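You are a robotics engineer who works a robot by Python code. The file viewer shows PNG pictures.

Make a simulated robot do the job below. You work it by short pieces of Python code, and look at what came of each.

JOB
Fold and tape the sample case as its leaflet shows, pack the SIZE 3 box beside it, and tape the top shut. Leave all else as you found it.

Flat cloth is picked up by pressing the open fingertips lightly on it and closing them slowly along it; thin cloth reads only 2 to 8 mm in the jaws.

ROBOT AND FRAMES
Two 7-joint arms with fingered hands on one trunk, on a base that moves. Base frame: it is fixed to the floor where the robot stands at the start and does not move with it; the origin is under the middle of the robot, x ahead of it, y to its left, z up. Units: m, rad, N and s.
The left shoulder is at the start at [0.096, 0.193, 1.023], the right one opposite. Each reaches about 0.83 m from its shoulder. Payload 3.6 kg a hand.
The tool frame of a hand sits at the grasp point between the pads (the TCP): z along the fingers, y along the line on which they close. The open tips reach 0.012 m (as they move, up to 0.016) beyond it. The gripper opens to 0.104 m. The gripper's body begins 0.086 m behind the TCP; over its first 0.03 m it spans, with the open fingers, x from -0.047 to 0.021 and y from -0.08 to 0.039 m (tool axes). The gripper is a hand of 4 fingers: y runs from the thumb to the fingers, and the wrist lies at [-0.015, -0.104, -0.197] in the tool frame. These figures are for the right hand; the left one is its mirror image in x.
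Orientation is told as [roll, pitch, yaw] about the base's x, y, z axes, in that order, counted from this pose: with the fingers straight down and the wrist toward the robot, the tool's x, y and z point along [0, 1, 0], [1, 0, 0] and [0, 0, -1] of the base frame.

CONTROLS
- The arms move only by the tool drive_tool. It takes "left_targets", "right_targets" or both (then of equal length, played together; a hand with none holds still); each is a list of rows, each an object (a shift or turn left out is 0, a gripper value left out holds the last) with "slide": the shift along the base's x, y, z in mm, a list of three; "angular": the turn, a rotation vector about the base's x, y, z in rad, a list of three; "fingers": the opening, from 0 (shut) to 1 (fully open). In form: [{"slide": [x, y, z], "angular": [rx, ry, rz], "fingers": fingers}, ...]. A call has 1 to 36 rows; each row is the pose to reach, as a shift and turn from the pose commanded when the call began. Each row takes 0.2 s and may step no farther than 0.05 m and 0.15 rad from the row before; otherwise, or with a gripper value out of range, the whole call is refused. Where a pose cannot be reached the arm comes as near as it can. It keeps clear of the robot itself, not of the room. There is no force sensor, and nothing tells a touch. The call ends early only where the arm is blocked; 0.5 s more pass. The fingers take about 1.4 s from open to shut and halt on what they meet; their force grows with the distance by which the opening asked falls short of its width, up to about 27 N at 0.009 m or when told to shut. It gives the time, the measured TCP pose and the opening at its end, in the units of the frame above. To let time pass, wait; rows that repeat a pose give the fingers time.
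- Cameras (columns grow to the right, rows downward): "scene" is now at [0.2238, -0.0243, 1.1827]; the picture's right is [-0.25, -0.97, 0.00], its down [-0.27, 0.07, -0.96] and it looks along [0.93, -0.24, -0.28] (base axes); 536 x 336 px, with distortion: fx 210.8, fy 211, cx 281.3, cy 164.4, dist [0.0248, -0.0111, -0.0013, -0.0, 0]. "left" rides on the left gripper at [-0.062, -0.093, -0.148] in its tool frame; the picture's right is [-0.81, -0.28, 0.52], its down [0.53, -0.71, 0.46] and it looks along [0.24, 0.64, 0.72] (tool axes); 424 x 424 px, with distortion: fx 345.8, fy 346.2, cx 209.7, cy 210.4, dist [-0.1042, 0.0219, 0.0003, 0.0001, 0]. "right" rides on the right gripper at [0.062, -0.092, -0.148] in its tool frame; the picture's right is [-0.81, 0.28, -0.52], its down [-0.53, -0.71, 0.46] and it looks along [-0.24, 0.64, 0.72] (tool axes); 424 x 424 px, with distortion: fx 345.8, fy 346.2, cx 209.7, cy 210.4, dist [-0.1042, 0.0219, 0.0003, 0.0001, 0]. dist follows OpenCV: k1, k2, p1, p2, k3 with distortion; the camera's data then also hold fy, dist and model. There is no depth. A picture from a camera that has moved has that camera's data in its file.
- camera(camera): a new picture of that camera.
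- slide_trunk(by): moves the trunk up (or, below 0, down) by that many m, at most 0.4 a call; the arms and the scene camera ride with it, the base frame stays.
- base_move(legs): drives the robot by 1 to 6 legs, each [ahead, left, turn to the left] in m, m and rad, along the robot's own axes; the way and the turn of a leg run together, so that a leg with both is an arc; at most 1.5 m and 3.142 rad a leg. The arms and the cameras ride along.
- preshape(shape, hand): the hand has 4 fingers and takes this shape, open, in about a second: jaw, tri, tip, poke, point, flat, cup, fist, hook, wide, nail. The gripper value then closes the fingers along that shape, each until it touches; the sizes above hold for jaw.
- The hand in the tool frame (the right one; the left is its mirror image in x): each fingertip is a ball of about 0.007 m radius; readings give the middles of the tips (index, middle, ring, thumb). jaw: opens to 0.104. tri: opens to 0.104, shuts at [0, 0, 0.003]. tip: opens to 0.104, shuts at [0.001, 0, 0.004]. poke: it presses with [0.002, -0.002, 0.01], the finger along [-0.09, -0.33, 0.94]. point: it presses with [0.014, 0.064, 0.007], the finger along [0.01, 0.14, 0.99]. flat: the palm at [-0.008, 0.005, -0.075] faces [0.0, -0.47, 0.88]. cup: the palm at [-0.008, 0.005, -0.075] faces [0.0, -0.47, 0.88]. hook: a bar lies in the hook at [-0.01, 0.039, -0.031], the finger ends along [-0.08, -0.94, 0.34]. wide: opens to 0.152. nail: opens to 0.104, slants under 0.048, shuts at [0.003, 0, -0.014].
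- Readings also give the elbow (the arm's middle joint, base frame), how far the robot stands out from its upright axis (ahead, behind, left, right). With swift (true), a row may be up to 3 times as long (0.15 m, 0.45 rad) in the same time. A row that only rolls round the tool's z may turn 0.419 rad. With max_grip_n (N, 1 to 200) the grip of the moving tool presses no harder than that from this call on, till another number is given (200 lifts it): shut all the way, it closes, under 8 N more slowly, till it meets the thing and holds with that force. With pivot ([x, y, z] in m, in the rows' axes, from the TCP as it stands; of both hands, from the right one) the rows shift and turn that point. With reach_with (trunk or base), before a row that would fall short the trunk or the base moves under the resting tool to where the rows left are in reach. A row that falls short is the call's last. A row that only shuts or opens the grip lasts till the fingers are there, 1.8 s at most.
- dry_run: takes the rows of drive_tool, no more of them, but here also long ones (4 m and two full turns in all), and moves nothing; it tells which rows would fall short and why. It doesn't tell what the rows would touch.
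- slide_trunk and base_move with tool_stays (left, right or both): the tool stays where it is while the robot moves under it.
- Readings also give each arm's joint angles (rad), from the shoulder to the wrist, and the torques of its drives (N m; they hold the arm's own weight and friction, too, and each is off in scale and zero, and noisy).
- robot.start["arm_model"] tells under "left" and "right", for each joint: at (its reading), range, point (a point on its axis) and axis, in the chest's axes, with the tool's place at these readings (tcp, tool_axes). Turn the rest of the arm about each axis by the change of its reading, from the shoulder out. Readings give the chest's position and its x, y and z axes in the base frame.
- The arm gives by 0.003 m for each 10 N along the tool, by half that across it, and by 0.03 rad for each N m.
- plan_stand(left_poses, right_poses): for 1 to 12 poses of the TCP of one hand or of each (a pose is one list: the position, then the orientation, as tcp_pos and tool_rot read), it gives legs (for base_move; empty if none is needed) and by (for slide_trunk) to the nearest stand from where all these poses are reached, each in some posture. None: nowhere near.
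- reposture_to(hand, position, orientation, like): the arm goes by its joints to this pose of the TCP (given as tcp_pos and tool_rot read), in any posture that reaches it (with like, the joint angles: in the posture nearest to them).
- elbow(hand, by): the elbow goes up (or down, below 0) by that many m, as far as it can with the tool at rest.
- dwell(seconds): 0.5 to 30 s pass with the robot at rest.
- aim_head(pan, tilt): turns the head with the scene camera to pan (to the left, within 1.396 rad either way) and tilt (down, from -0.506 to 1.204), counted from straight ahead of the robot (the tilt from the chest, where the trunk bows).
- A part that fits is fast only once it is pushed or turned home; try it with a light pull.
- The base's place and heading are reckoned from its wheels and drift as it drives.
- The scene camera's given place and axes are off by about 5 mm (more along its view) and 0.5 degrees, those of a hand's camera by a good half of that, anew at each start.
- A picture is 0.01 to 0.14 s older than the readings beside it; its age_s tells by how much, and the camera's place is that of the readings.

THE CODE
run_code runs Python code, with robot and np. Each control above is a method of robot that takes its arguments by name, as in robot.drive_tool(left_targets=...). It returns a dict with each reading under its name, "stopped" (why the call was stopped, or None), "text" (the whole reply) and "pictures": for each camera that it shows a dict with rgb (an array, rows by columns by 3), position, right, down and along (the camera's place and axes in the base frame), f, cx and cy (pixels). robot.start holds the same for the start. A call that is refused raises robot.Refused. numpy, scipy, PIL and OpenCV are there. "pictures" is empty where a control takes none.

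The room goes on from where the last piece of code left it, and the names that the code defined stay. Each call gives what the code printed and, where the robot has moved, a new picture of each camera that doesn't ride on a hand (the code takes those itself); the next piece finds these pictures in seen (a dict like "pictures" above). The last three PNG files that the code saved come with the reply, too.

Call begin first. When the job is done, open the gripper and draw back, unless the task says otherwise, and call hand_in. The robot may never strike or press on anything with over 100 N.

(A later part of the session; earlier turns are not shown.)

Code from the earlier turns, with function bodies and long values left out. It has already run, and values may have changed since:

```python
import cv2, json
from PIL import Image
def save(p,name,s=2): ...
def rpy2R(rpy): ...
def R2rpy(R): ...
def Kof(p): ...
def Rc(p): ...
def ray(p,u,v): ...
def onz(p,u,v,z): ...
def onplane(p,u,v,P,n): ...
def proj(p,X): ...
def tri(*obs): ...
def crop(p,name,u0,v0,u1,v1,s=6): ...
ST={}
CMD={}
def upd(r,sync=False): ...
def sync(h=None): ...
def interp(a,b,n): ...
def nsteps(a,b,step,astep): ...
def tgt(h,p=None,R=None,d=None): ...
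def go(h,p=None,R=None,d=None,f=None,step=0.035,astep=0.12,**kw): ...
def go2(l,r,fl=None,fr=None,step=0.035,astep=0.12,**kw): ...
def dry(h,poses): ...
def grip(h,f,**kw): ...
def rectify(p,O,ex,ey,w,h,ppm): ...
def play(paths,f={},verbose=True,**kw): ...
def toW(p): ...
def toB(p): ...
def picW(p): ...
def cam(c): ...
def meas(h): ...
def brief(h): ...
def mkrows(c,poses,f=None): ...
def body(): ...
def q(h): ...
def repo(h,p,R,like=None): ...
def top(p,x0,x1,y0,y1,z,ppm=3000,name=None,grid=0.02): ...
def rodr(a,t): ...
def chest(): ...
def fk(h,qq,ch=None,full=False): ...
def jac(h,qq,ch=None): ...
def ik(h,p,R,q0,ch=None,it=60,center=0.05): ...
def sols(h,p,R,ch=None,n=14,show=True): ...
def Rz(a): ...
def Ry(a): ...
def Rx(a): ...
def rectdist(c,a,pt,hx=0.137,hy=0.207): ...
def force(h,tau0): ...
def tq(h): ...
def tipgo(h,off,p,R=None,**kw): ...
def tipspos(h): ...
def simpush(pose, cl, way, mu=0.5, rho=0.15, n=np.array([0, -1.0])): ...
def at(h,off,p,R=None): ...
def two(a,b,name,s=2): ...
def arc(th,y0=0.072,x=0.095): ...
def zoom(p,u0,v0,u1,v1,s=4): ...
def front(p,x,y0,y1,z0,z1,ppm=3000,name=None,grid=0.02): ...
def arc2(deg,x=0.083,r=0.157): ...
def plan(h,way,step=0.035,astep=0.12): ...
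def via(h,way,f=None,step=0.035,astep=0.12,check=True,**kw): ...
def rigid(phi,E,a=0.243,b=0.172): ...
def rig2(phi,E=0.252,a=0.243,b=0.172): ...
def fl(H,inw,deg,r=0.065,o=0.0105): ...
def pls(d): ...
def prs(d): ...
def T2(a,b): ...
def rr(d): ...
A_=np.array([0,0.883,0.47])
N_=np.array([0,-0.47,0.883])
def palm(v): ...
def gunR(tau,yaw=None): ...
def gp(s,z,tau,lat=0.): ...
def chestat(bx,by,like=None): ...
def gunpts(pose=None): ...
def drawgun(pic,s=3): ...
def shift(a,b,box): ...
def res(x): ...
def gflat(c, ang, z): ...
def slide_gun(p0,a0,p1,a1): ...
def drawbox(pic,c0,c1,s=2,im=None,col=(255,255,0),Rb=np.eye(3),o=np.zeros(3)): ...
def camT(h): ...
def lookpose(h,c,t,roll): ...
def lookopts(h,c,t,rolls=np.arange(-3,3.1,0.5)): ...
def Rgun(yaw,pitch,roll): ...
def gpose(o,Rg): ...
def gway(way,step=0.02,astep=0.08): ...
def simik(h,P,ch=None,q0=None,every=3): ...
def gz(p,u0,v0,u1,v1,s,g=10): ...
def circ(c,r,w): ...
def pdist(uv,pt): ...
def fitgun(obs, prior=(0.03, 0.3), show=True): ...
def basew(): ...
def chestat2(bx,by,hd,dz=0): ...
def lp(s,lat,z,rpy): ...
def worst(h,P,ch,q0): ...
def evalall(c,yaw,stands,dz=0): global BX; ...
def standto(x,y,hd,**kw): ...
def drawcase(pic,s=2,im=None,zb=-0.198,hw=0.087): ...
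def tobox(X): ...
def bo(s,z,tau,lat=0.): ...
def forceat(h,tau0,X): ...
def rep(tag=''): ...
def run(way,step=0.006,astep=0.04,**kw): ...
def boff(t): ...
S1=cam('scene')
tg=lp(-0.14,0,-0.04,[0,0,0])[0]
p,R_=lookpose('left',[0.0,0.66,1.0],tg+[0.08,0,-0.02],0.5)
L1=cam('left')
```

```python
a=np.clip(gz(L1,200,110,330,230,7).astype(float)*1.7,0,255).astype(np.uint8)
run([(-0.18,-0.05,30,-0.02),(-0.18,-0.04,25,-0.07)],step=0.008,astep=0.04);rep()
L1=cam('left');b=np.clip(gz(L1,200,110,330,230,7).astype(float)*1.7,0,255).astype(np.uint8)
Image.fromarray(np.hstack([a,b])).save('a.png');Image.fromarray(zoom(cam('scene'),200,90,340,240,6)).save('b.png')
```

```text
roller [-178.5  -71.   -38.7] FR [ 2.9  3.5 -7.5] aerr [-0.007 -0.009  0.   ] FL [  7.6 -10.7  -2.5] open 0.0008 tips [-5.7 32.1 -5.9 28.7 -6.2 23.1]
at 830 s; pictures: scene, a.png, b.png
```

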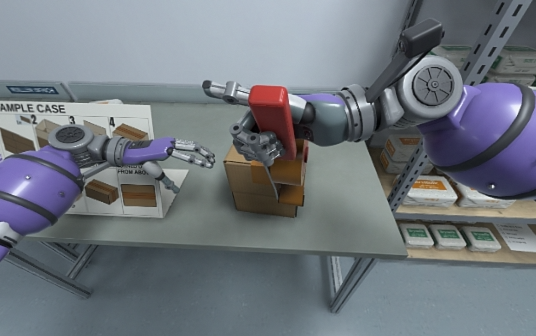

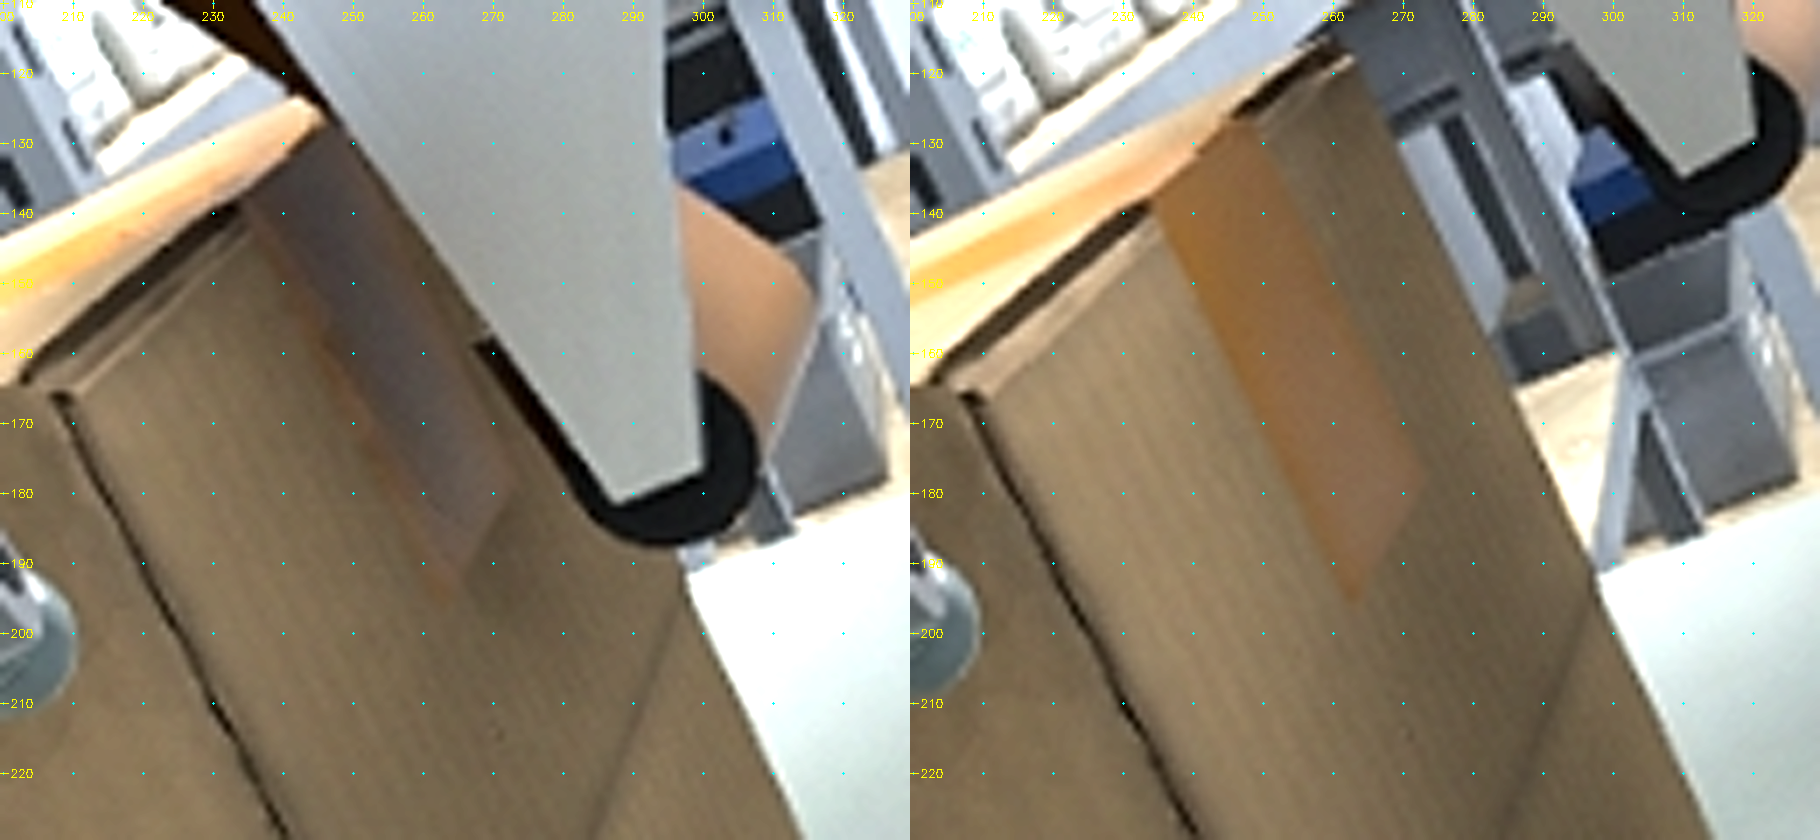

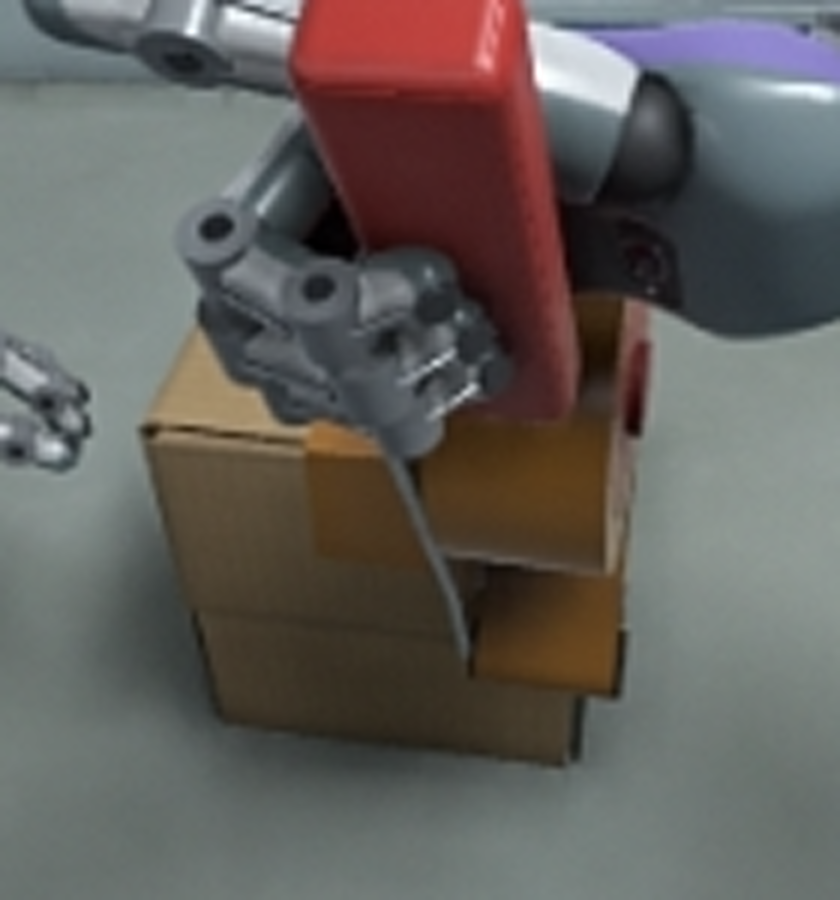

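```python
P=gway([([0.03,0.15,0.92],gunR(25,0)),([0.14,0.10,0.86],gunR(45,0)),([0.20,0.09,0.85],gunR(60,0)),([0.19,0.08,0.835],Rz(0.0))],step=0.025,astep=0.07)
print(len(P));simik('right',P,every=8);t=dry('right',P[::-1][::2][::-1]);print(t[:200])
if t.startswith('every'): play({'right':P})
p,R_=lookpose('left',[-0.10,0.50,0.90],[0.16,0.12,0.80],0.2);print(p)
via('left',[(np.array([0.0,0.48,0.93]),CMD['left'][1]),(p,R_)])
L1=cam('left');Image.fromarray(drawgun(L1,3)).save('a.png');print(ST['right_opening'])
```

```text
40
0 [ 1.37  0.66 -0.7   2.1   2.11 -1.05  0.75] 0.0 0.42 el [-0.13 -0.09  1.03] wr [0.   0.12 1.18]
8 [ 1.02  0.74 -0.24  1.91  2.22 -1.58  0.31] 0.0 0.43 el [-0.2  -0.12  0.99] wr [ 0.03 -0.02  1.13]
16 [ 0.96  0.83 -0.4   1.73  2.03 -1.5  -0.41] 0.0 0.5 el [-0.22 -0.13  0.99] wr [ 0.05 -0.04  1.05]
24 [ 1.33  0.96 -1.    1.92  1.72 -1.38 -0.27] 0.0 0.59 el [-0.18 -0.15  1.06] wr [0.03 0.04 1.07]
32 [ 1.65  0.86 -1.54  2.02  1.33 -1.45 -0.02] 0.0 0.49 el [-0.14 -0.13  1.09] wr [-0.    0.13  1.04]
39 [ 1.75  0.69 -1.88  1.99  1.03 -1.64  0.15] 0.0 0.37 el [-0.1  -0.09  1.09] wr [-0.04  0.17  0.98]
every row is in reach
right fingertips at the last pose, as now bent (base frame): [[0.754, -0.532, 0.825], [0.77, -0.533, 0.829], [0.788, -0.534, 0.831], [0.731, -0.495, 0.761]]
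right: p=[-0.0544  0.0563  0.7887] rpy=[-0.304  1.024  1.068] open=0.0007 err=[-1.1 -0.9  0.9] aerr=[-0.006 -0.008  0.009]
[0.0009 0.3621 0.8272]
left: p=[0.0034 0.3589 0.8294] rpy=[-0.526 -0.641 -0.817] open=0.0971 err=[ 2.5 -3.2  2.2] aerr=[ 0.003 -0.003 -0.005]
0.0007
at 844 s; pictures: scene, a.png
```

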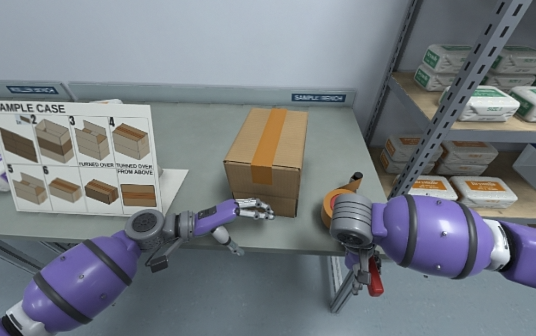

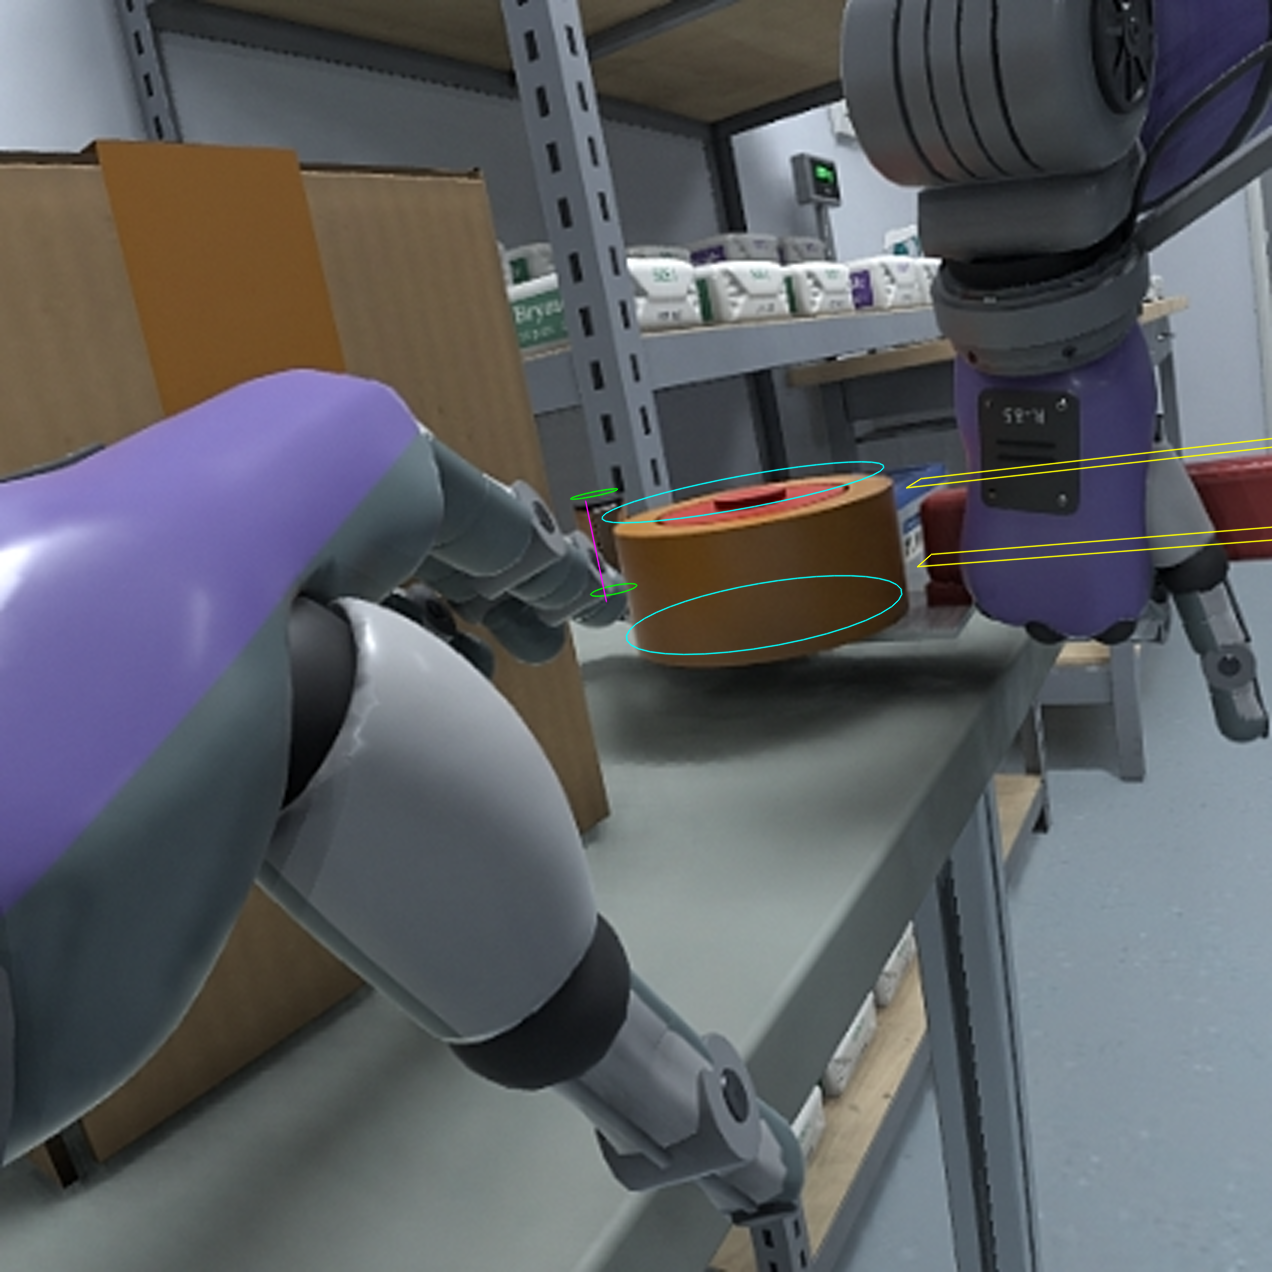

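```python
print(tipspos('right'))
for uv in[(1000,700),(800,960),(640,1160)]: print(onz(L1,uv[0]/3,uv[1]/3,0.78))
play({'right':gway([([0.184,0.08,0.83],np.eye(3))],step=0.005)},verbose=False);T0R=np.array(ST['right_joint torques'])
for z in(0.82,0.815,0.812):
    play({'right':gway([([0.184,0.08,z],np.eye(3))],step=0.003)},verbose=False);print(z,forceat('right',T0R,gunpts()[0]-[0.12,0,0]).round(1),brief('right'))
L1=cam('left');Image.fromarray(zoom(L1,170,100,424,300,5)).save('a.png')
```

```text
[[-0.0567  0.0926  0.8251]
 [-0.0409  0.0926  0.8279]
 [-0.0234  0.0949  0.8314]
 [-0.0843  0.1262  0.7593]]
[-0.0108  0.1577  0.78  ]
[-0.0042  0.32    0.78  ]
[-0.0015  0.3833  0.78  ]
0.82 [-0.9 -0.5 -0.8] right: p=[-0.0608  0.0565  0.7729] rpy=[-0.297  1.018  1.075] open=0.0007 err=[-1.5 -0.8  0.1] aerr=[ 0.001 -0.008  0.01 ]
0.815 [-1.5  0.4  0.2] right: p=[-0.0608  0.0555  0.7694] rpy=[-0.299  1.018  1.075] open=0.0007 err=[-1.5 -1.8  1.6] aerr=[ 0.001 -0.009  0.011]
0.812 [-0.6  0.   1.9] right: p=[-0.06    0.0564  0.7685] rpy=[-0.303  1.011  1.068] open=0.0007 err=[-0.7 -0.8  3.7] aerr=[ 0.006 -0.014  0.008]
at 851 s; pictures: scene, a.png
```

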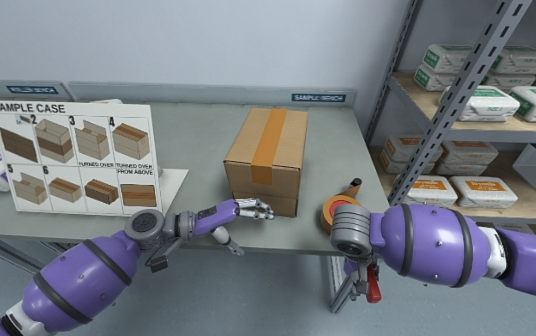

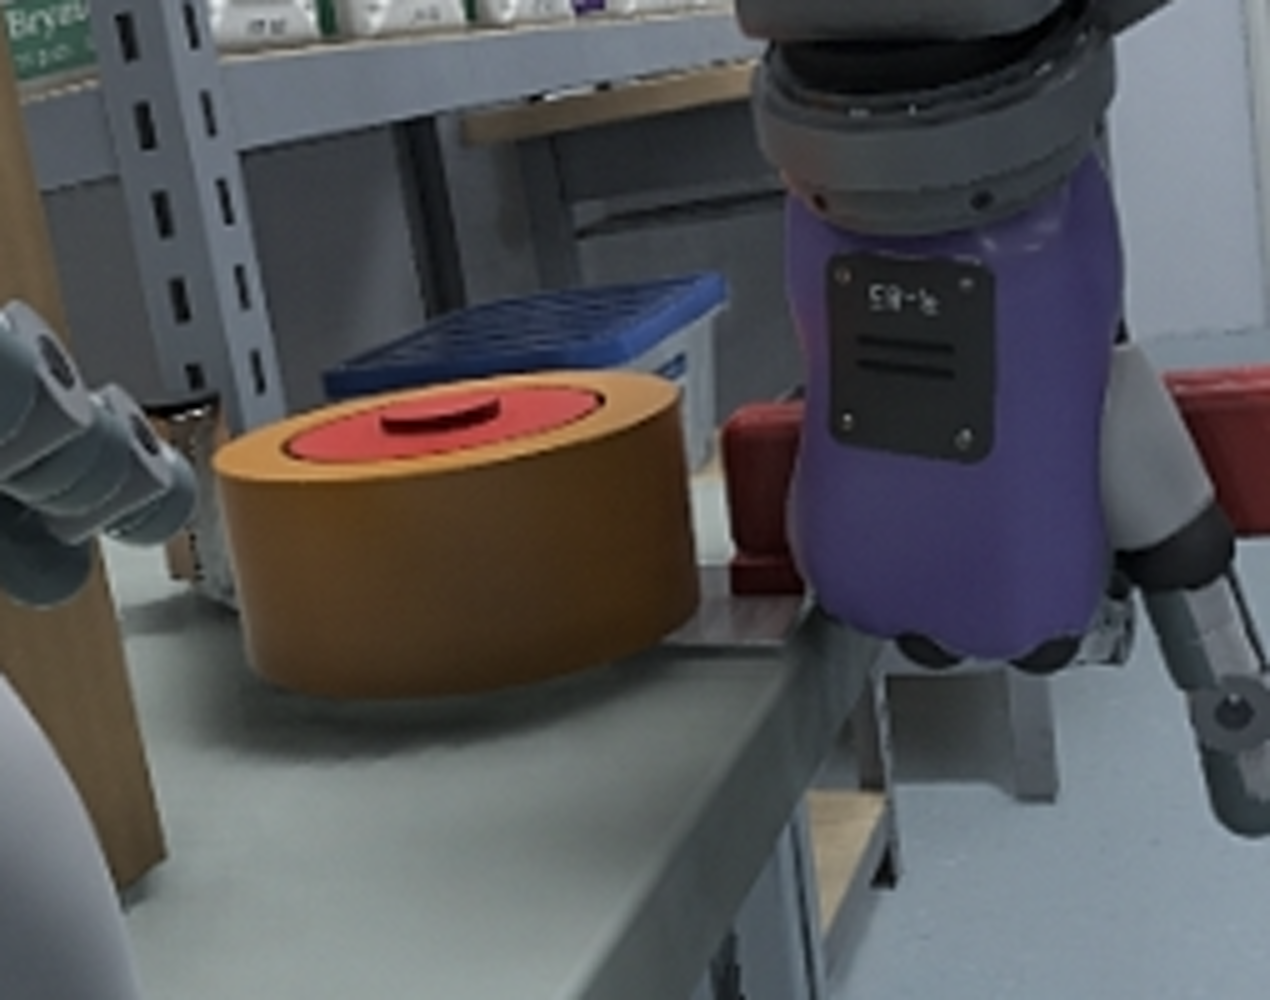

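```python
for f in(0.3,0.6,1.0): grip('right',f,verbose=False)
upd(robot.dwell(seconds=1));print(tipspos('right'));L1=cam('left')
go('right',d=[-0.008,0.07,0.0],step=0.008);print(tipspos('right'))
R1=cam('right');Image.fromarray(np.hstack([zoom(L1,170,80,424,292,4),cv2.resize(R1['rgb'],(848,848))])).save('a.png')
```

```text
[[-0.0582  0.0899  0.7444]
 [-0.0417  0.0812  0.74  ]
 [-0.0249  0.0795  0.7524]
 [-0.0931  0.1268  0.7379]]
right: p=[-0.0676  0.1287  0.7654] rpy=[-0.301  1.024  1.073] open=0.04 err=[-0.3  1.4  0.6] aerr=[-0.005 -0.007  0.011]
[[-0.0642  0.161   0.7446]
 [-0.0477  0.1521  0.7403]
 [-0.0316  0.1498  0.7508]
 [-0.0986  0.1982  0.7378]]
at 862 s; pictures: scene, a.png
```

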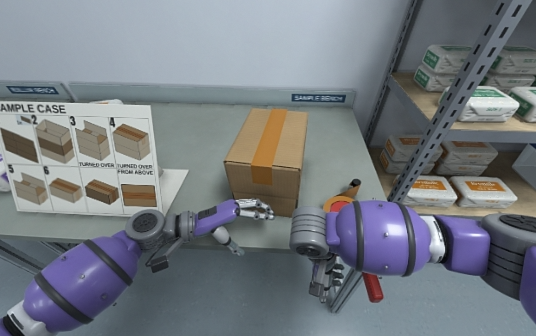

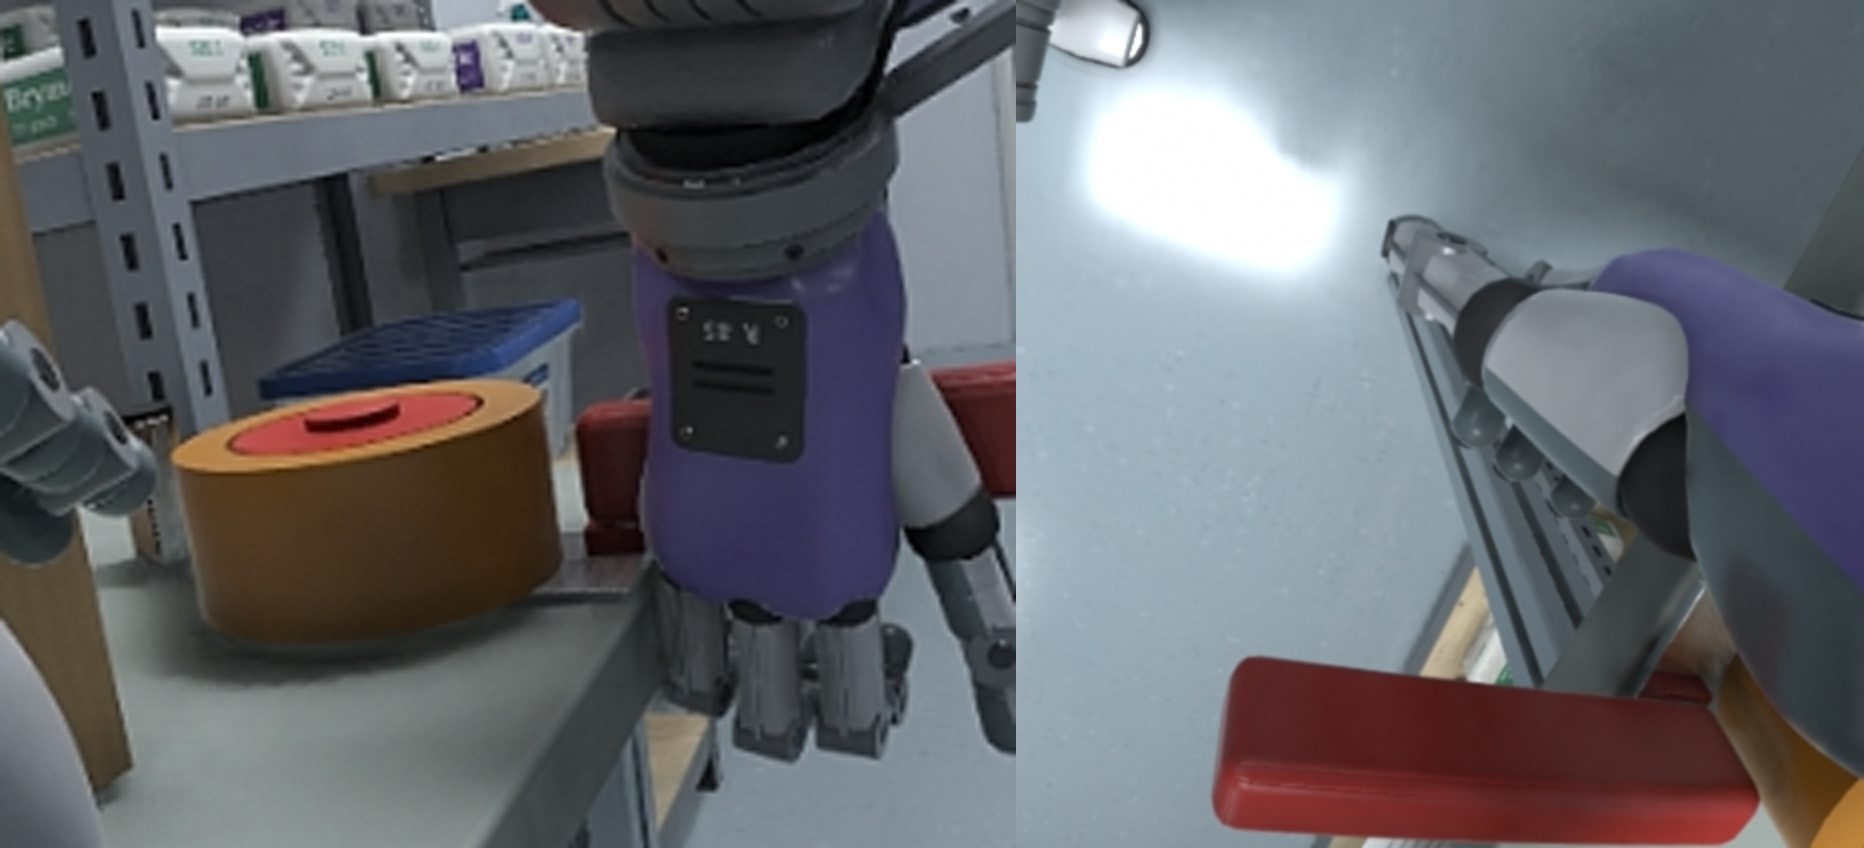

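```python
go('right',d=[0,0,0.16],step=0.03);go('left',d=[-0.04,0.12,0.08])
upd(robot.preshape(shape='flat',hand='right'),True);upd(robot.preshape(shape='flat',hand='left'),True)
print(ST['right_fingertips'],ST['left_fingertips']);print(palm(ST['right_fingertips']))
FT={h:np.array(ST[h+'_fingertips'])[:3].mean(0) for h in('left','right')}
def handR(A,N):
    A=np.array(A,float);N=np.array(N,float);return np.array([np.cross(A,N),A,N]).T@np.array([[1,0,0],A_/np.linalg.norm(A_),N_/np.linalg.norm(N_)])
def side(h,c,yaw,pitch,gap,toe=0.26):
    sg=1 if h=='left' else -1;Rb=Rz(yaw)@Ry(pitch)
    R=Rb@Rz(-sg*toe)@handR([1,0,0],[0,-sg,0]);return at(h,FT[h],np.array(c)+Rb@[0,sg*(0.085+0.007+gap),0],R)
for h in('left','right'):
    for pit,c in((0,[0.21,0.335,0.915]),(0.8,[0.19,0.335,0.99]),(1.571,[0.17,0.335,0.905]),(1.571,[0.17,0.335,0.84])):
        p,R=side(h,c,-0.11,pit,0);print(h,pit,'wrist',(p+R@[-0.015*(1 if h=='right' else -1),-0.104,-0.197]).round(2));sols(h,p,R,n=6)
```

```text
right: p=[-0.0678  0.1262  0.9255] rpy=[-0.298  1.021  1.073] open=0.04 err=[-0.4 -1.   0.7] aerr=[-0.002 -0.007  0.009]
left: p=[-0.0378  0.4801  0.9071] rpy=[-0.524 -0.644 -0.818] open=0.0971 err=[ 1.3 -2.  -0.1] aerr=[ 0.002 -0.006 -0.005]
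[[0.0128, 0.096, -0.0258], [-0.0111, 0.1066, -0.0196], [-0.0316, 0.0969, -0.0239], [0.04, 0.0558, -0.0464]] [[-0.0109, 0.0925, -0.0212], [0.0112, 0.1033, -0.0176], [0.0313, 0.0949, -0.0204], [-0.0472, 0.0525, -0.045]]
[[ 0.0128  0.1035  0.0007]
 [-0.0111  0.1158  0.0012]
 [-0.0316  0.1052  0.0019]
 [ 0.04    0.0583  0.0014]]
left 0 wrist [-0.    0.58  0.91]
[ 1.47  1.01 -1.65  1.64 -2.09 -0.54 -1.46] 0.77 elbow [-0.2   0.72  1.07]
[ 0.6   0.35 -0.03  1.64  1.74 -0.79  0.26] 0.75 elbow [-0.29  0.58  0.89]
[ 0.95  0.92 -0.9   1.64  0.16  0.34  2.34] 0.67 elbow [-0.25  0.71  1.  ]
[ 0.66  0.    0.32  1.64  1.41 -1.16  0.26] 0.41 elbow [-0.27  0.48  0.87]
[ 0.62  0.17  0.15  1.64 -1.58  0.98 -2.87] 0.14 elbow [-0.28  0.53  0.87]
[ 2.06 -0.21  2.57  1.64  2.6   1.94  2.03] 0.0 elbow [-0.04  0.43  1.15]
left 0.8 wrist [0.05 0.57 1.16]
[ 1.16  0.67 -0.29  1.83  1.37 -1.32  1.74] 0.68 elbow [-0.18  0.66  1.  ]
[ 1.94  1.1  -1.48  1.83  1.9  -0.64  1.69] 0.68 elbow [-0.19  0.74  1.16]
[ 1.15  0.65 -0.27  1.83 -1.79  1.34 -1.4 ] 0.67 elbow [-0.18  0.66  0.99]
[ 2.67 -0.35  2.46  1.83  1.9   1.5   2.93] 0.05 elbow [-0.09  0.39  1.33]
left 1.571 wrist [0.19 0.55 1.14]
[ 1.72  0.57 -0.97  1.05  1.79 -1.58  1.87] 0.43 elbow [-0.09  0.62  1.1 ]
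[ 1.71  0.56 -0.95  1.05 -1.37  1.59 -1.27] 0.42 elbow [-0.09  0.62  1.1 ]
[ 2.26 -0.29  2.14  1.05 -1.52 -1.74  0.78] 0.11 elbow [-0.05  0.41  1.22]
left 1.571 wrist [0.19 0.55 1.08]
[ 1.58  0.52 -0.88  0.98  1.67 -1.54  1.77] 0.46 elbow [-0.09  0.61  1.06]
[ 1.57  0.5  -0.84  0.98 -1.5   1.56 -1.37] 0.44 elbow [-0.09  0.61  1.06]
[ 2.09 -0.29  2.05  0.98 -1.39 -1.71  0.76] 0.11 elbow [-0.04  0.41  1.17]
right 0 wrist [-0.05  0.15  0.91]
[ 0.63  0.43 -0.61  1.88 -0.15 -0.19  2.16] 0.64 elbow [-0.28 -0.03  0.89]
[ 0.56  0.33 -0.49  1.88  0.4  -0.21  1.51] 0.63 elbow [-0.3  -0.    0.88]
[ 0.49  0.15 -0.31  1.88 -2.28  0.34 -2.25] 0.56 elbow [-0.32  0.05  0.86]
[ 1.57  0.72 -1.88  1.88 -1.   -0.87 -2.55] 0.45 elbow [-0.13 -0.1   1.05]
[ 0.45  0.01 -0.19  1.88  0.98 -0.46  0.65] 0.42 elbow [-0.33  0.09  0.86]
right 0.8 wrist [-0.    0.14  1.16]
[ 1.76  0.83 -1.28  2.1  -2.23  0.87 -0.35] 0.41 elbow [-0.12 -0.12  1.12]
[ 1.24  0.52 -0.6   2.1  -2.32  1.3  -0.75] 0.41 elbow [-0.14 -0.05  0.99]
[ 1.15  0.38 -0.46  2.1   0.77 -1.41  2.28] 0.41 elbow [-0.14 -0.02  0.96]
right 1.571 wrist [0.14 0.12 1.14]
[ 1.54  0.47 -0.81  1.43 -1.66  1.44 -0.71] 0.57 elbow [-0.09 -0.03  1.05]
[ 1.53  0.46 -0.79  1.43  1.46 -1.45  2.43] 0.56 elbow [-0.09 -0.03  1.05]
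right 1.571 wrist [0.14 0.12 1.08]
[ 1.39  0.41 -0.73  1.38 -1.78  1.41 -0.82] 0.6 elbow [-0.1  -0.02  1.01]
[ 1.38  0.4  -0.71  1.38  1.34 -1.42  2.32] 0.58 elbow [-0.1  -0.02  1.01]
at 870 s; pictures: scene
```

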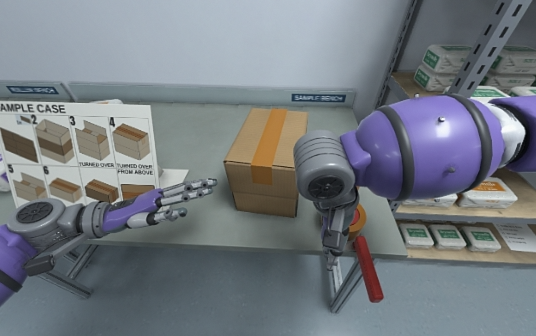

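```python
standto(-0.385,0.335,0.0);upd(robot.aim_head(pan=0.0,tilt=0.75))
FT={h:np.array(ST[h+'_fingertips'])[:3].mean(0) for h in('left','right')};print(FT)
TOE=0.14
C=np.array([0.2116,0.335,0.91]);YW=-0.11
p,R_=side('right',C+[-0.08,-0.02,0.08],YW,0.3,0.05,TOE)
repo('right',p,R_,like=[0.8,0.3,-0.4,2.0,0.8,-0.9,1.3]);q('right')
p,R_=side('left',C+[-0.08,0,0.06],YW,0.3,0.02,TOE)
via('left',[(p,R_)]);q('left');body()
```

```text
None []
base [-0.3894  0.3373] 0.013 chest [-0.3355  0.3377  1.1834] bow 0.48 travel [-0.407, 0.129] elbows [-0.3275  0.807   1.0262] [-0.0309  0.0207  1.1809]
{'left': array([ 0.0107,  0.1   , -0.0225]), 'right': array([-0.01  ,  0.0998, -0.0231])}
Traceback (most recent call last):
  File "code157", line 6, in <module>
    repo('right',p,R_,like=[0.8,0.3,-0.4,2.0,0.8,-0.9,1.3]);q('right')
    ~~~~^^^^^^^^^^^^^^^^^^^^^^^^^^^^^^^^^^^^^^^^^^^^^^^^^^^
  File "code10", line 29, in repo
    r=upd(robot.reposture_to(hand=h,position=[float(x) for x in toB(p)],orientation=[float(x) for x in R2rpy(WR@R)],**kw))
          ~~~~~~~~~~~~~~~~~~^^^^^^^^^^^^^^^^^^^^^^^^^^^^^^^^^^^^^^^^^^^^^^^^^^^^^^^^^^^^^^^^^^^^^^^^^^^^^^^^^^^^^^^^^^^^^
Refused: it found no way there; nothing moved
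at 873 s; pictures: scene
```

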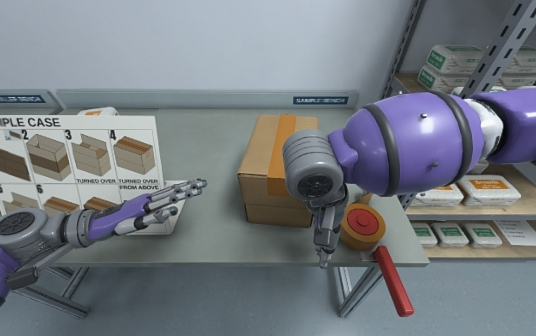

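```python
Ra=handR([0,0,-1],[-1,0,0]);Rb=handR([0.5,0,-0.866],[0,1,0])
p,R_=side('right',C+[-0.08,-0.02,0.08],YW,0.4,0.05,TOE)
way=[at('right',FT['right'],[0.02,0.14,0.92],Ra),at('right',FT['right'],[0.10,0.14,0.94],Rb),(p,R_)]
simik('right',plan('right',way),every=6)
via('right',way);q('right')
p,R_=side('left',C+[-0.08,0,0.06],YW,0.3,0.02,TOE)
via('left',[(p,R_)]);q('left');body()
```

```text
0 [ 2.24  0.5  -1.95  2.11  1.58 -1.65  0.4 ] 0.0 0.36 el [-0.03  0.02  1.22] wr [-0.01  0.3   1.12]
6 [ 2.29  0.7  -1.92  1.96  1.87 -1.67  0.67] 0.0 0.34 el [-0.06 -0.03  1.22] wr [0.06 0.22 1.16]
12 [ 2.25  0.97 -1.78  1.91  2.03 -1.67  1.04] 0.0 0.34 el [-0.12 -0.09  1.21] wr [0.08 0.12 1.19]
18 [ 2.03  1.2  -1.49  2.02  1.92 -1.37  1.53] 0.0 0.49 el [-0.17 -0.13  1.17] wr [0.04 0.06 1.19]
24 [ 1.89  1.33 -1.41  2.3   1.46 -0.98  2.34] 0.0001 0.22 el [-0.21 -0.15  1.16] wr [-0.03  0.07  1.17]
28 [ 0.77  1.14 -0.34  2.51  0.87 -1.03  2.47] 0.0064 0.0 el [-0.25 -0.13  1.05] wr [-0.08  0.09  1.13]
29 [ 0.58  0.92 -0.15  2.51  0.8  -1.08  2.26] 0.0199 0.0 el [-0.27 -0.1   0.99] wr [-0.09  0.09  1.11]
30 [ 0.48  0.87 -0.12  2.51  0.69 -0.95  2.19] 0.0292 0.0 el [-0.28 -0.09  0.97] wr [-0.09  0.09  1.09]
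31 [ 0.41  0.9  -0.16  2.51  0.53 -0.78  2.23] 0.0338 0.0 el [-0.3  -0.1   0.98] wr [-0.1   0.09  1.07]
DRY: right hand would fall short: row 29, 30, 31, 32 (row 29: joint 4 at its end (1 is at the shoulder); short by 0.004 m and 0.052 rad; the last pose is in reach with the trunk moved by 0.05 m; with reach_with the robot looks for a place from which the rows are in reach)
right fingertips at the last pose, as now bent (base frame): [[0.938, -0.469, 1.012], [0.939, -0.468, 0.986], [0.922, -0.465, 0.971], [0.906, -0.47, 1.055]]
right [2.103, 0.508, -1.833, 2.147, 1.466, -1.772, 0.356] [13.22, 0.03, 5.96, 0.31, -0.13, -0.18, 0.01]
left: p=[0.0599 0.3997 1.0075] rpy=[-1.466  0.287  0.253] open=0.0 err=[ 0.8 -0.3  1.8] aerr=[-0.002  0.005 -0.001]
left [1.457, 1.239, -1.478, 2.403, 2.882, 0.475, 0.051] [9.08, 6.49, 5.45, 2.2, -0.27, 0.06, -0.43]
base [-0.3893  0.3375] 0.013 chest [-0.3357  0.3373  1.1836] bow 0.48 travel [-0.407, 0.129] elbows [-0.2145  0.8181  1.104 ] [-0.0294  0.0238  1.1782]
at 876 s; pictures: scene
```

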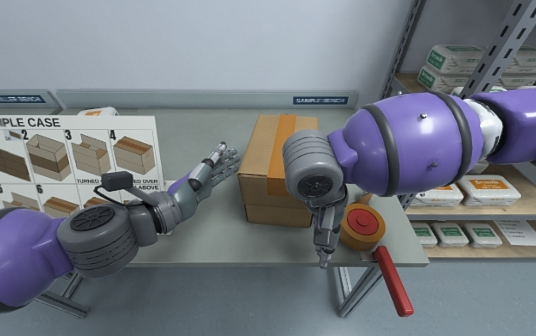

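```python
p,R_=side('right',C+[0.0,0.0,0.05],YW,0.4,0.05,TOE)
way=[at('right',FT['right'],[0.03,0.13,0.92],Ra),at('right',FT['right'],[0.14,0.14,0.94],Rb),(p,R_)]
via('right',way);q('right')
p,R_=side('left',C+[-0.03,0,0.07],YW,0.45,0.045,TOE)
so=sols('left',p,R_,n=10)
```

```text
right: p=[0.1278 0.2574 1.0035] rpy=[ 1.426  0.377 -0.485] open=0.0 err=[ 0.4 -0.2  0.9] aerr=[0.    0.003 0.002]
right [1.332, 1.14, -1.225, 2.314, 0.058, -0.689, 3.007] [9.38, 4.88, 6.16, 2.65, -0.95, 0.48, -0.16]
[ 0.79  0.82 -0.33  2.23 -2.16  0.83 -1.29] 0.29 elbow [-0.23  0.75  0.97]
[ 0.7   0.39 -0.02  2.23 -2.19  1.22 -1.6 ] 0.29 elbow [-0.23  0.65  0.9 ]
[ 1.39  1.19 -1.14  2.23  0.72 -0.43  2.43] 0.29 elbow [-0.21  0.81  1.1 ]
[ 1.24  1.16 -0.96  2.23 -2.34  0.48 -0.83] 0.29 elbow [-0.21  0.81  1.08]
[ 0.73  0.66 -0.19  2.23  0.99 -0.98  1.72] 0.29 elbow [-0.23  0.72  0.94]
[ 0.7   0.2   0.09  2.23  0.9  -1.38  1.41] 0.29 elbow [-0.23  0.6   0.88]
at 883 s; pictures: scene
```

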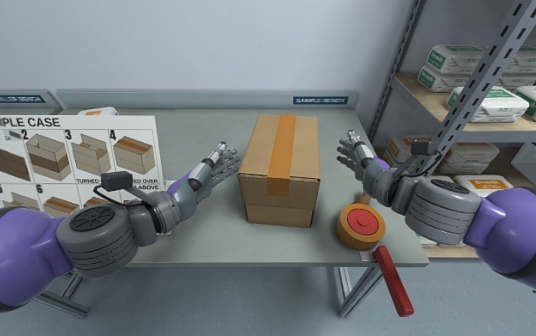

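```python
upd(robot.elbow(hand='right',by=-0.10));q('right')
qa=np.array(ST['left_joint angles']);p2=p+[0,0,0.05];qb=ik('left',p2,R_,[0.73,0.66,-0.19,2.23,0.99,-0.98,1.72],center=0)[0];print(qb)
for t in np.linspace(0,1,6):
    pp,RR,pts,axs=fk('left',qa+(qb-qa)*t,chest(),True);print((pp+RR@FT['left']).round(3),pts[5].round(2),pts[3].round(2))
```

```text
right [0.761, 0.876, -0.52, 2.313, 0.377, -0.784, 2.384] [8.71, 5.69, 5.78, 4.2, -0.82, 0.8, -0.14]
[ 0.8655  0.6708 -0.1785  2.2652  1.0209 -1.1055  1.8269]
[0.144 0.446 0.97 ] [-0.09  0.57  1.04] [-0.21  0.82  1.11]
[0.12  0.348 1.065] [-0.06  0.54  1.06] [-0.2   0.8   1.08]
[0.082 0.297 1.11 ] [-0.05  0.53  1.09] [-0.18  0.78  1.05]
[0.084 0.293 1.106] [-0.03  0.54  1.11] [-0.18  0.76  1.02]
[0.137 0.346 1.075] [-0.02  0.55  1.13] [-0.19  0.74  0.99]
[0.197 0.471 1.03 ] [-0.02  0.59  1.14] [-0.2   0.72  0.95]
at 884 s; pictures: scene
```

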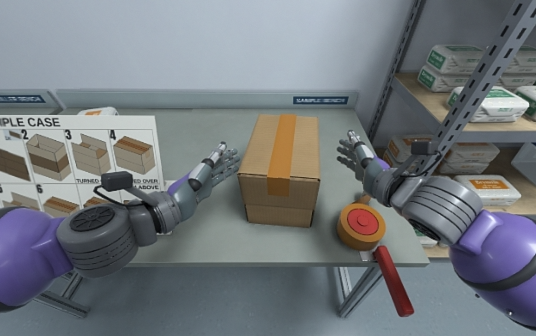

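```python
via('left',[(CMD['left'][0]+[0.03,0.04,0.06],CMD['left'][1])]);q('left')
repo('left',p2+[0,0,0.01],R_,like=qb);q('left')
def sidepath(h,keys,step=0.02,astep=0.08):
    out=[];prev=keys[0]
    for k in keys[1:]:
        a=np.r_[prev[0],prev[1:]];b=np.r_[k[0],k[1:]]
        n=int(np.ceil(max(np.linalg.norm(b[:3]-a[:3])/step,np.abs(b[3:5]-a[3:5]).max()/astep,abs(b[5]-a[5])/0.006,1)))
        for t in np.arange(1,n+1)/n:
            x=a+(b-a)*t;out.append(side(h,x[:3],x[3],x[4],x[5],TOE))
        prev=k
    return out
keys=[(C,YW,0.2,0),(C+[-0.01,0,0.04],YW,0.3,0),(C+[-0.03,0,0.08],YW,0.9,0),(C+[-0.04,0,0.03],YW,1.771,0)]
for h in('left','right'):
    simik(h,[side(h,C,YW,0.2,0,TOE)]+sidepath(h,keys),every=6)
save(cam('left'),'a.png');save(cam('right'),'b.png')
```

```text
left: p=[0.0898 0.4406 1.0659] rpy=[-1.464  0.285  0.252] open=0.0 err=[0.8 0.6 0.2] aerr=[ 0.     0.004 -0.002]
left [2.372, 1.311, -2.211, 2.351, 2.876, 0.311, 0.339] [9.58, -2.4, 5.86, 0.59, -0.12, 0.48, -0.47]
None left: p=[0.117  0.4249 1.0857] rpy=[-1.403  0.423  0.271] open=0.0 err=[-1.   0.8 -1.5] aerr=[ 0.003  0.003 -0.005]
left [1.379, 1.176, -0.901, 2.267, 1.0, -0.604, 2.257] [11.43, 7.7, 5.9, 0.92, -0.16, 1.04, -0.31]
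0 [ 0.77  0.77 -0.7   1.99  0.47 -0.27  1.98] 0.0 0.52 el [-0.24  0.73  0.95] wr [-0.01  0.55  0.96]
6 [ 0.93  0.71 -0.49  2.19  0.85 -0.94  1.98] 0.0 0.32 el [-0.19  0.72  0.96] wr [-0.    0.54  1.09]
12 [ 1.36  0.64 -0.58  1.98  1.23 -1.42  2.21] 0.0 0.53 el [-0.11  0.71  1.03] wr [0.06 0.54 1.19]
18 [ 1.88  0.64 -1.18  1.47  1.78 -1.39  2.21] 0.0 0.62 el [-0.06  0.7   1.14] wr [0.16 0.52 1.21]
22 [ 1.97  0.41 -1.33  0.97  1.99 -1.61  2.1 ] 0.0 0.4 el [-0.02  0.63  1.16] wr [0.24 0.52 1.19]
0 [ 0.47  0.44 -0.42  2.13  0.13 -0.52  1.96] 0.0 0.38 el [-0.29  0.02  0.89] wr [-0.05  0.18  0.95]
6 [ 0.71  0.31 -0.27  2.35  0.43 -1.28  1.96] 0.0 0.16 el [-0.22  0.06  0.89] wr [-0.05  0.17  1.09]
12 [ 1.22  0.52 -0.43  2.17  0.94 -1.62  2.45] 0.0 0.35 el [-0.11  0.    0.99] wr [0.02 0.17 1.19]
18 [ 1.76  0.73 -1.05  1.71  1.6  -1.37  2.56] 0.0 0.44 el [-0.07 -0.04  1.12] wr [0.12 0.15 1.21]
22 [ 1.94  0.62 -1.33  1.31  1.97 -1.42  2.42] 0.0 0.58 el [-0.04 -0.01  1.15] wr [0.2  0.15 1.19]
at 888 s; pictures: scene, a.png, b.png
```

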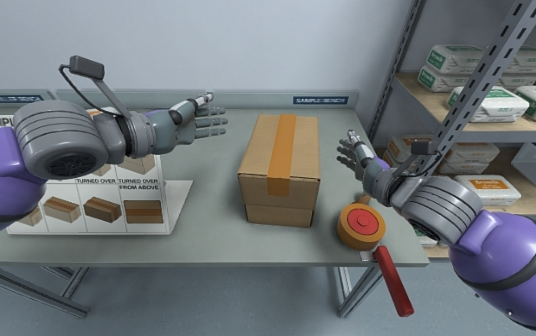

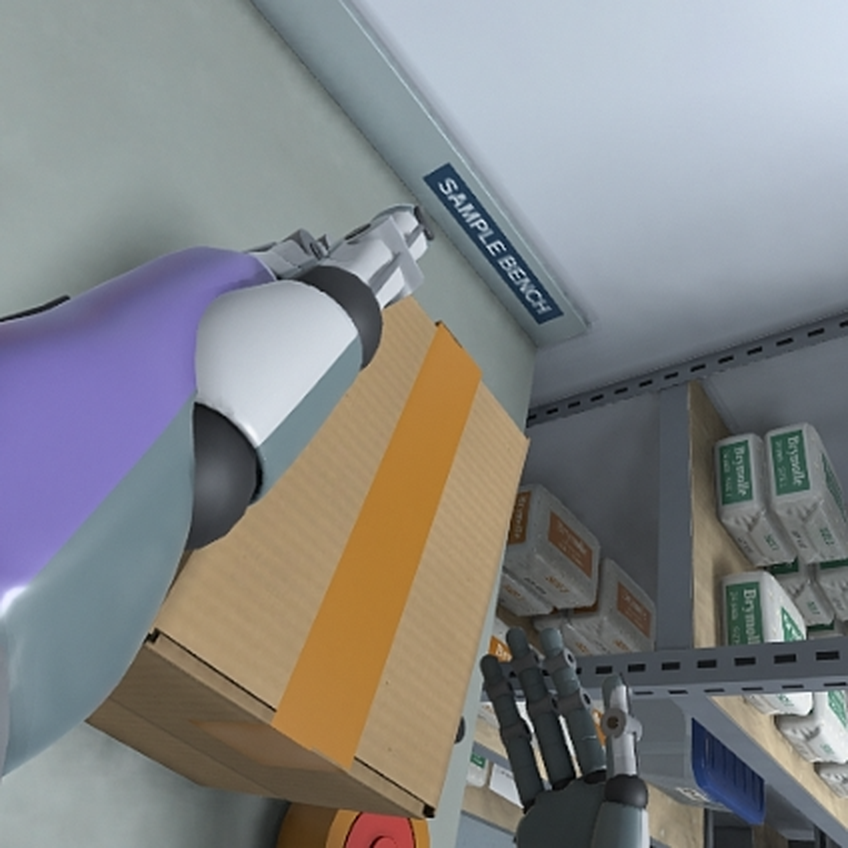

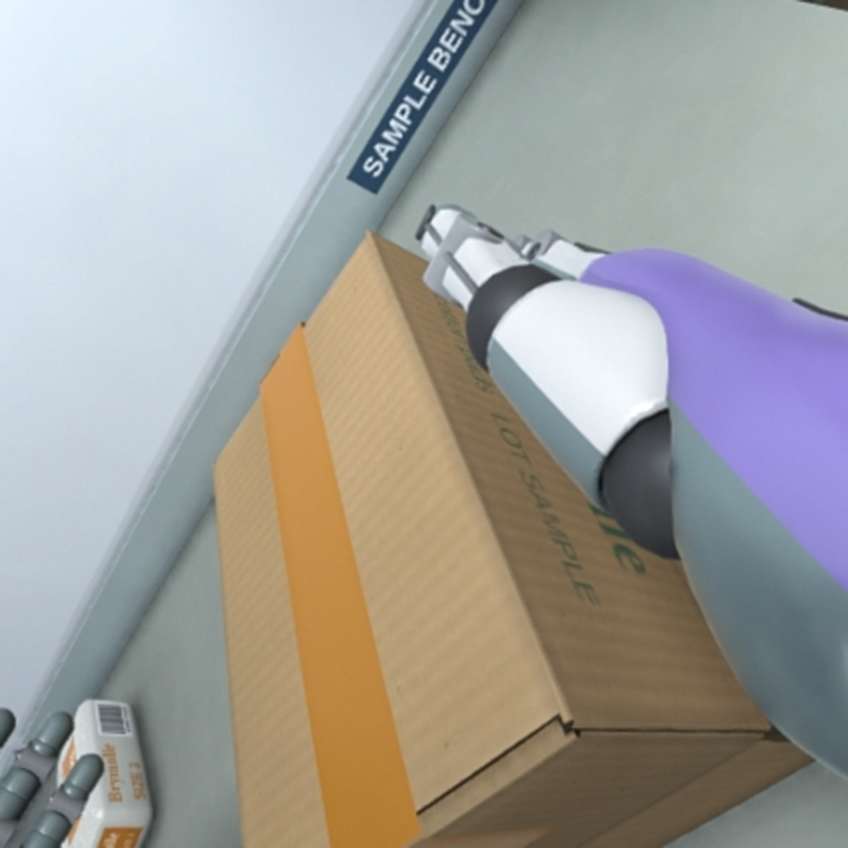

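```python
L1=cam('left');R1=cam('right')
f2=lambda pic,u,v,z=0.973:onz(pic,u/2-.25,v/2-.25,z)
Lp=[f2(L1,528,440),f2(L1,433,812),f2(L1,150,636)];Rp=[f2(R1,370,232),f2(R1,215,467),f2(R1,572,725)]
print(np.array(Lp),np.array(Rp))
cl=(Lp[0]+Lp[2])/2;cr=(Rp[1]+Rp[2])/2;print(cl,cr,np.arctan2(*(Lp[0]-Lp[1])[1::-1]),np.arctan2(*(Rp[0]-Rp[2])[1::-1]))
C=np.r_[((cl+cr)/2)[:2],0.91];YW=float((np.arctan2(*(Lp[0]-Lp[1])[1::-1])+np.arctan2(*(Rp[0]-Rp[2])[1::-1]))/2);print(C,YW)
P={h:plan(h,[side(h,C+[0,0,0.02],YW,0.25,0.035,TOE),side(h,C,YW,0.2,0.015,TOE)],0.02,0.08) for h in('left','right')}
for h in P: print(dry(h,P[h])[:80])
play(P);q('left');q('right');body()
two(cam('left'),cam('right'),'a.png')
```

```text
[[0.3298 0.2336 0.973 ]
 [0.0851 0.2613 0.973 ]
 [0.0987 0.4302 0.973 ]] [[0.3238 0.2352 0.973 ]
 [0.336  0.4068 0.973 ]
 [0.0784 0.2589 0.973 ]]
[0.2143 0.3319 0.973 ] [0.2072 0.3329 0.973 ] -0.1124840349500936 -0.09618450695120805
[0.2107 0.3324 0.91  ] -0.10433427095065081
every row is in reach
left fingertips at the last pose, as now bent (base frame)
every row is in reach
right fingertips at the last pose, as now bent (base frame
left: p=[0.1352 0.3922 0.9388] rpy=[-1.502  0.189  0.252] open=0.0 err=[ 1.1 -0.1  1.2] aerr=[-0.001  0.001  0.001]
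right: p=[0.1218 0.288  0.9369] rpy=[ 1.503  0.192 -0.46 ] open=0.0 err=[-1.8 -2.1  0.1] aerr=[ 0.003  0.003 -0.   ]
left [0.812, 0.838, -0.763, 1.99, 0.302, -0.222, 2.21] [10.84, 8.14, 5.04, 3.85, -0.05, 1.17, -0.47]
right [0.527, 0.634, -0.52, 2.145, -0.035, -0.475, 2.293] [6.62, 4.38, 4.25, 5.8, -0.58, 0.95, -0.14]
base [-0.3894  0.3376] 0.013 chest [-0.3356  0.3376  1.1831] bow 0.48 travel [-0.407, 0.129] elbows [-0.2299  0.7521  0.9713] [-0.2759 -0.0307  0.9164]
at 890 s; pictures: scene, a.png
```

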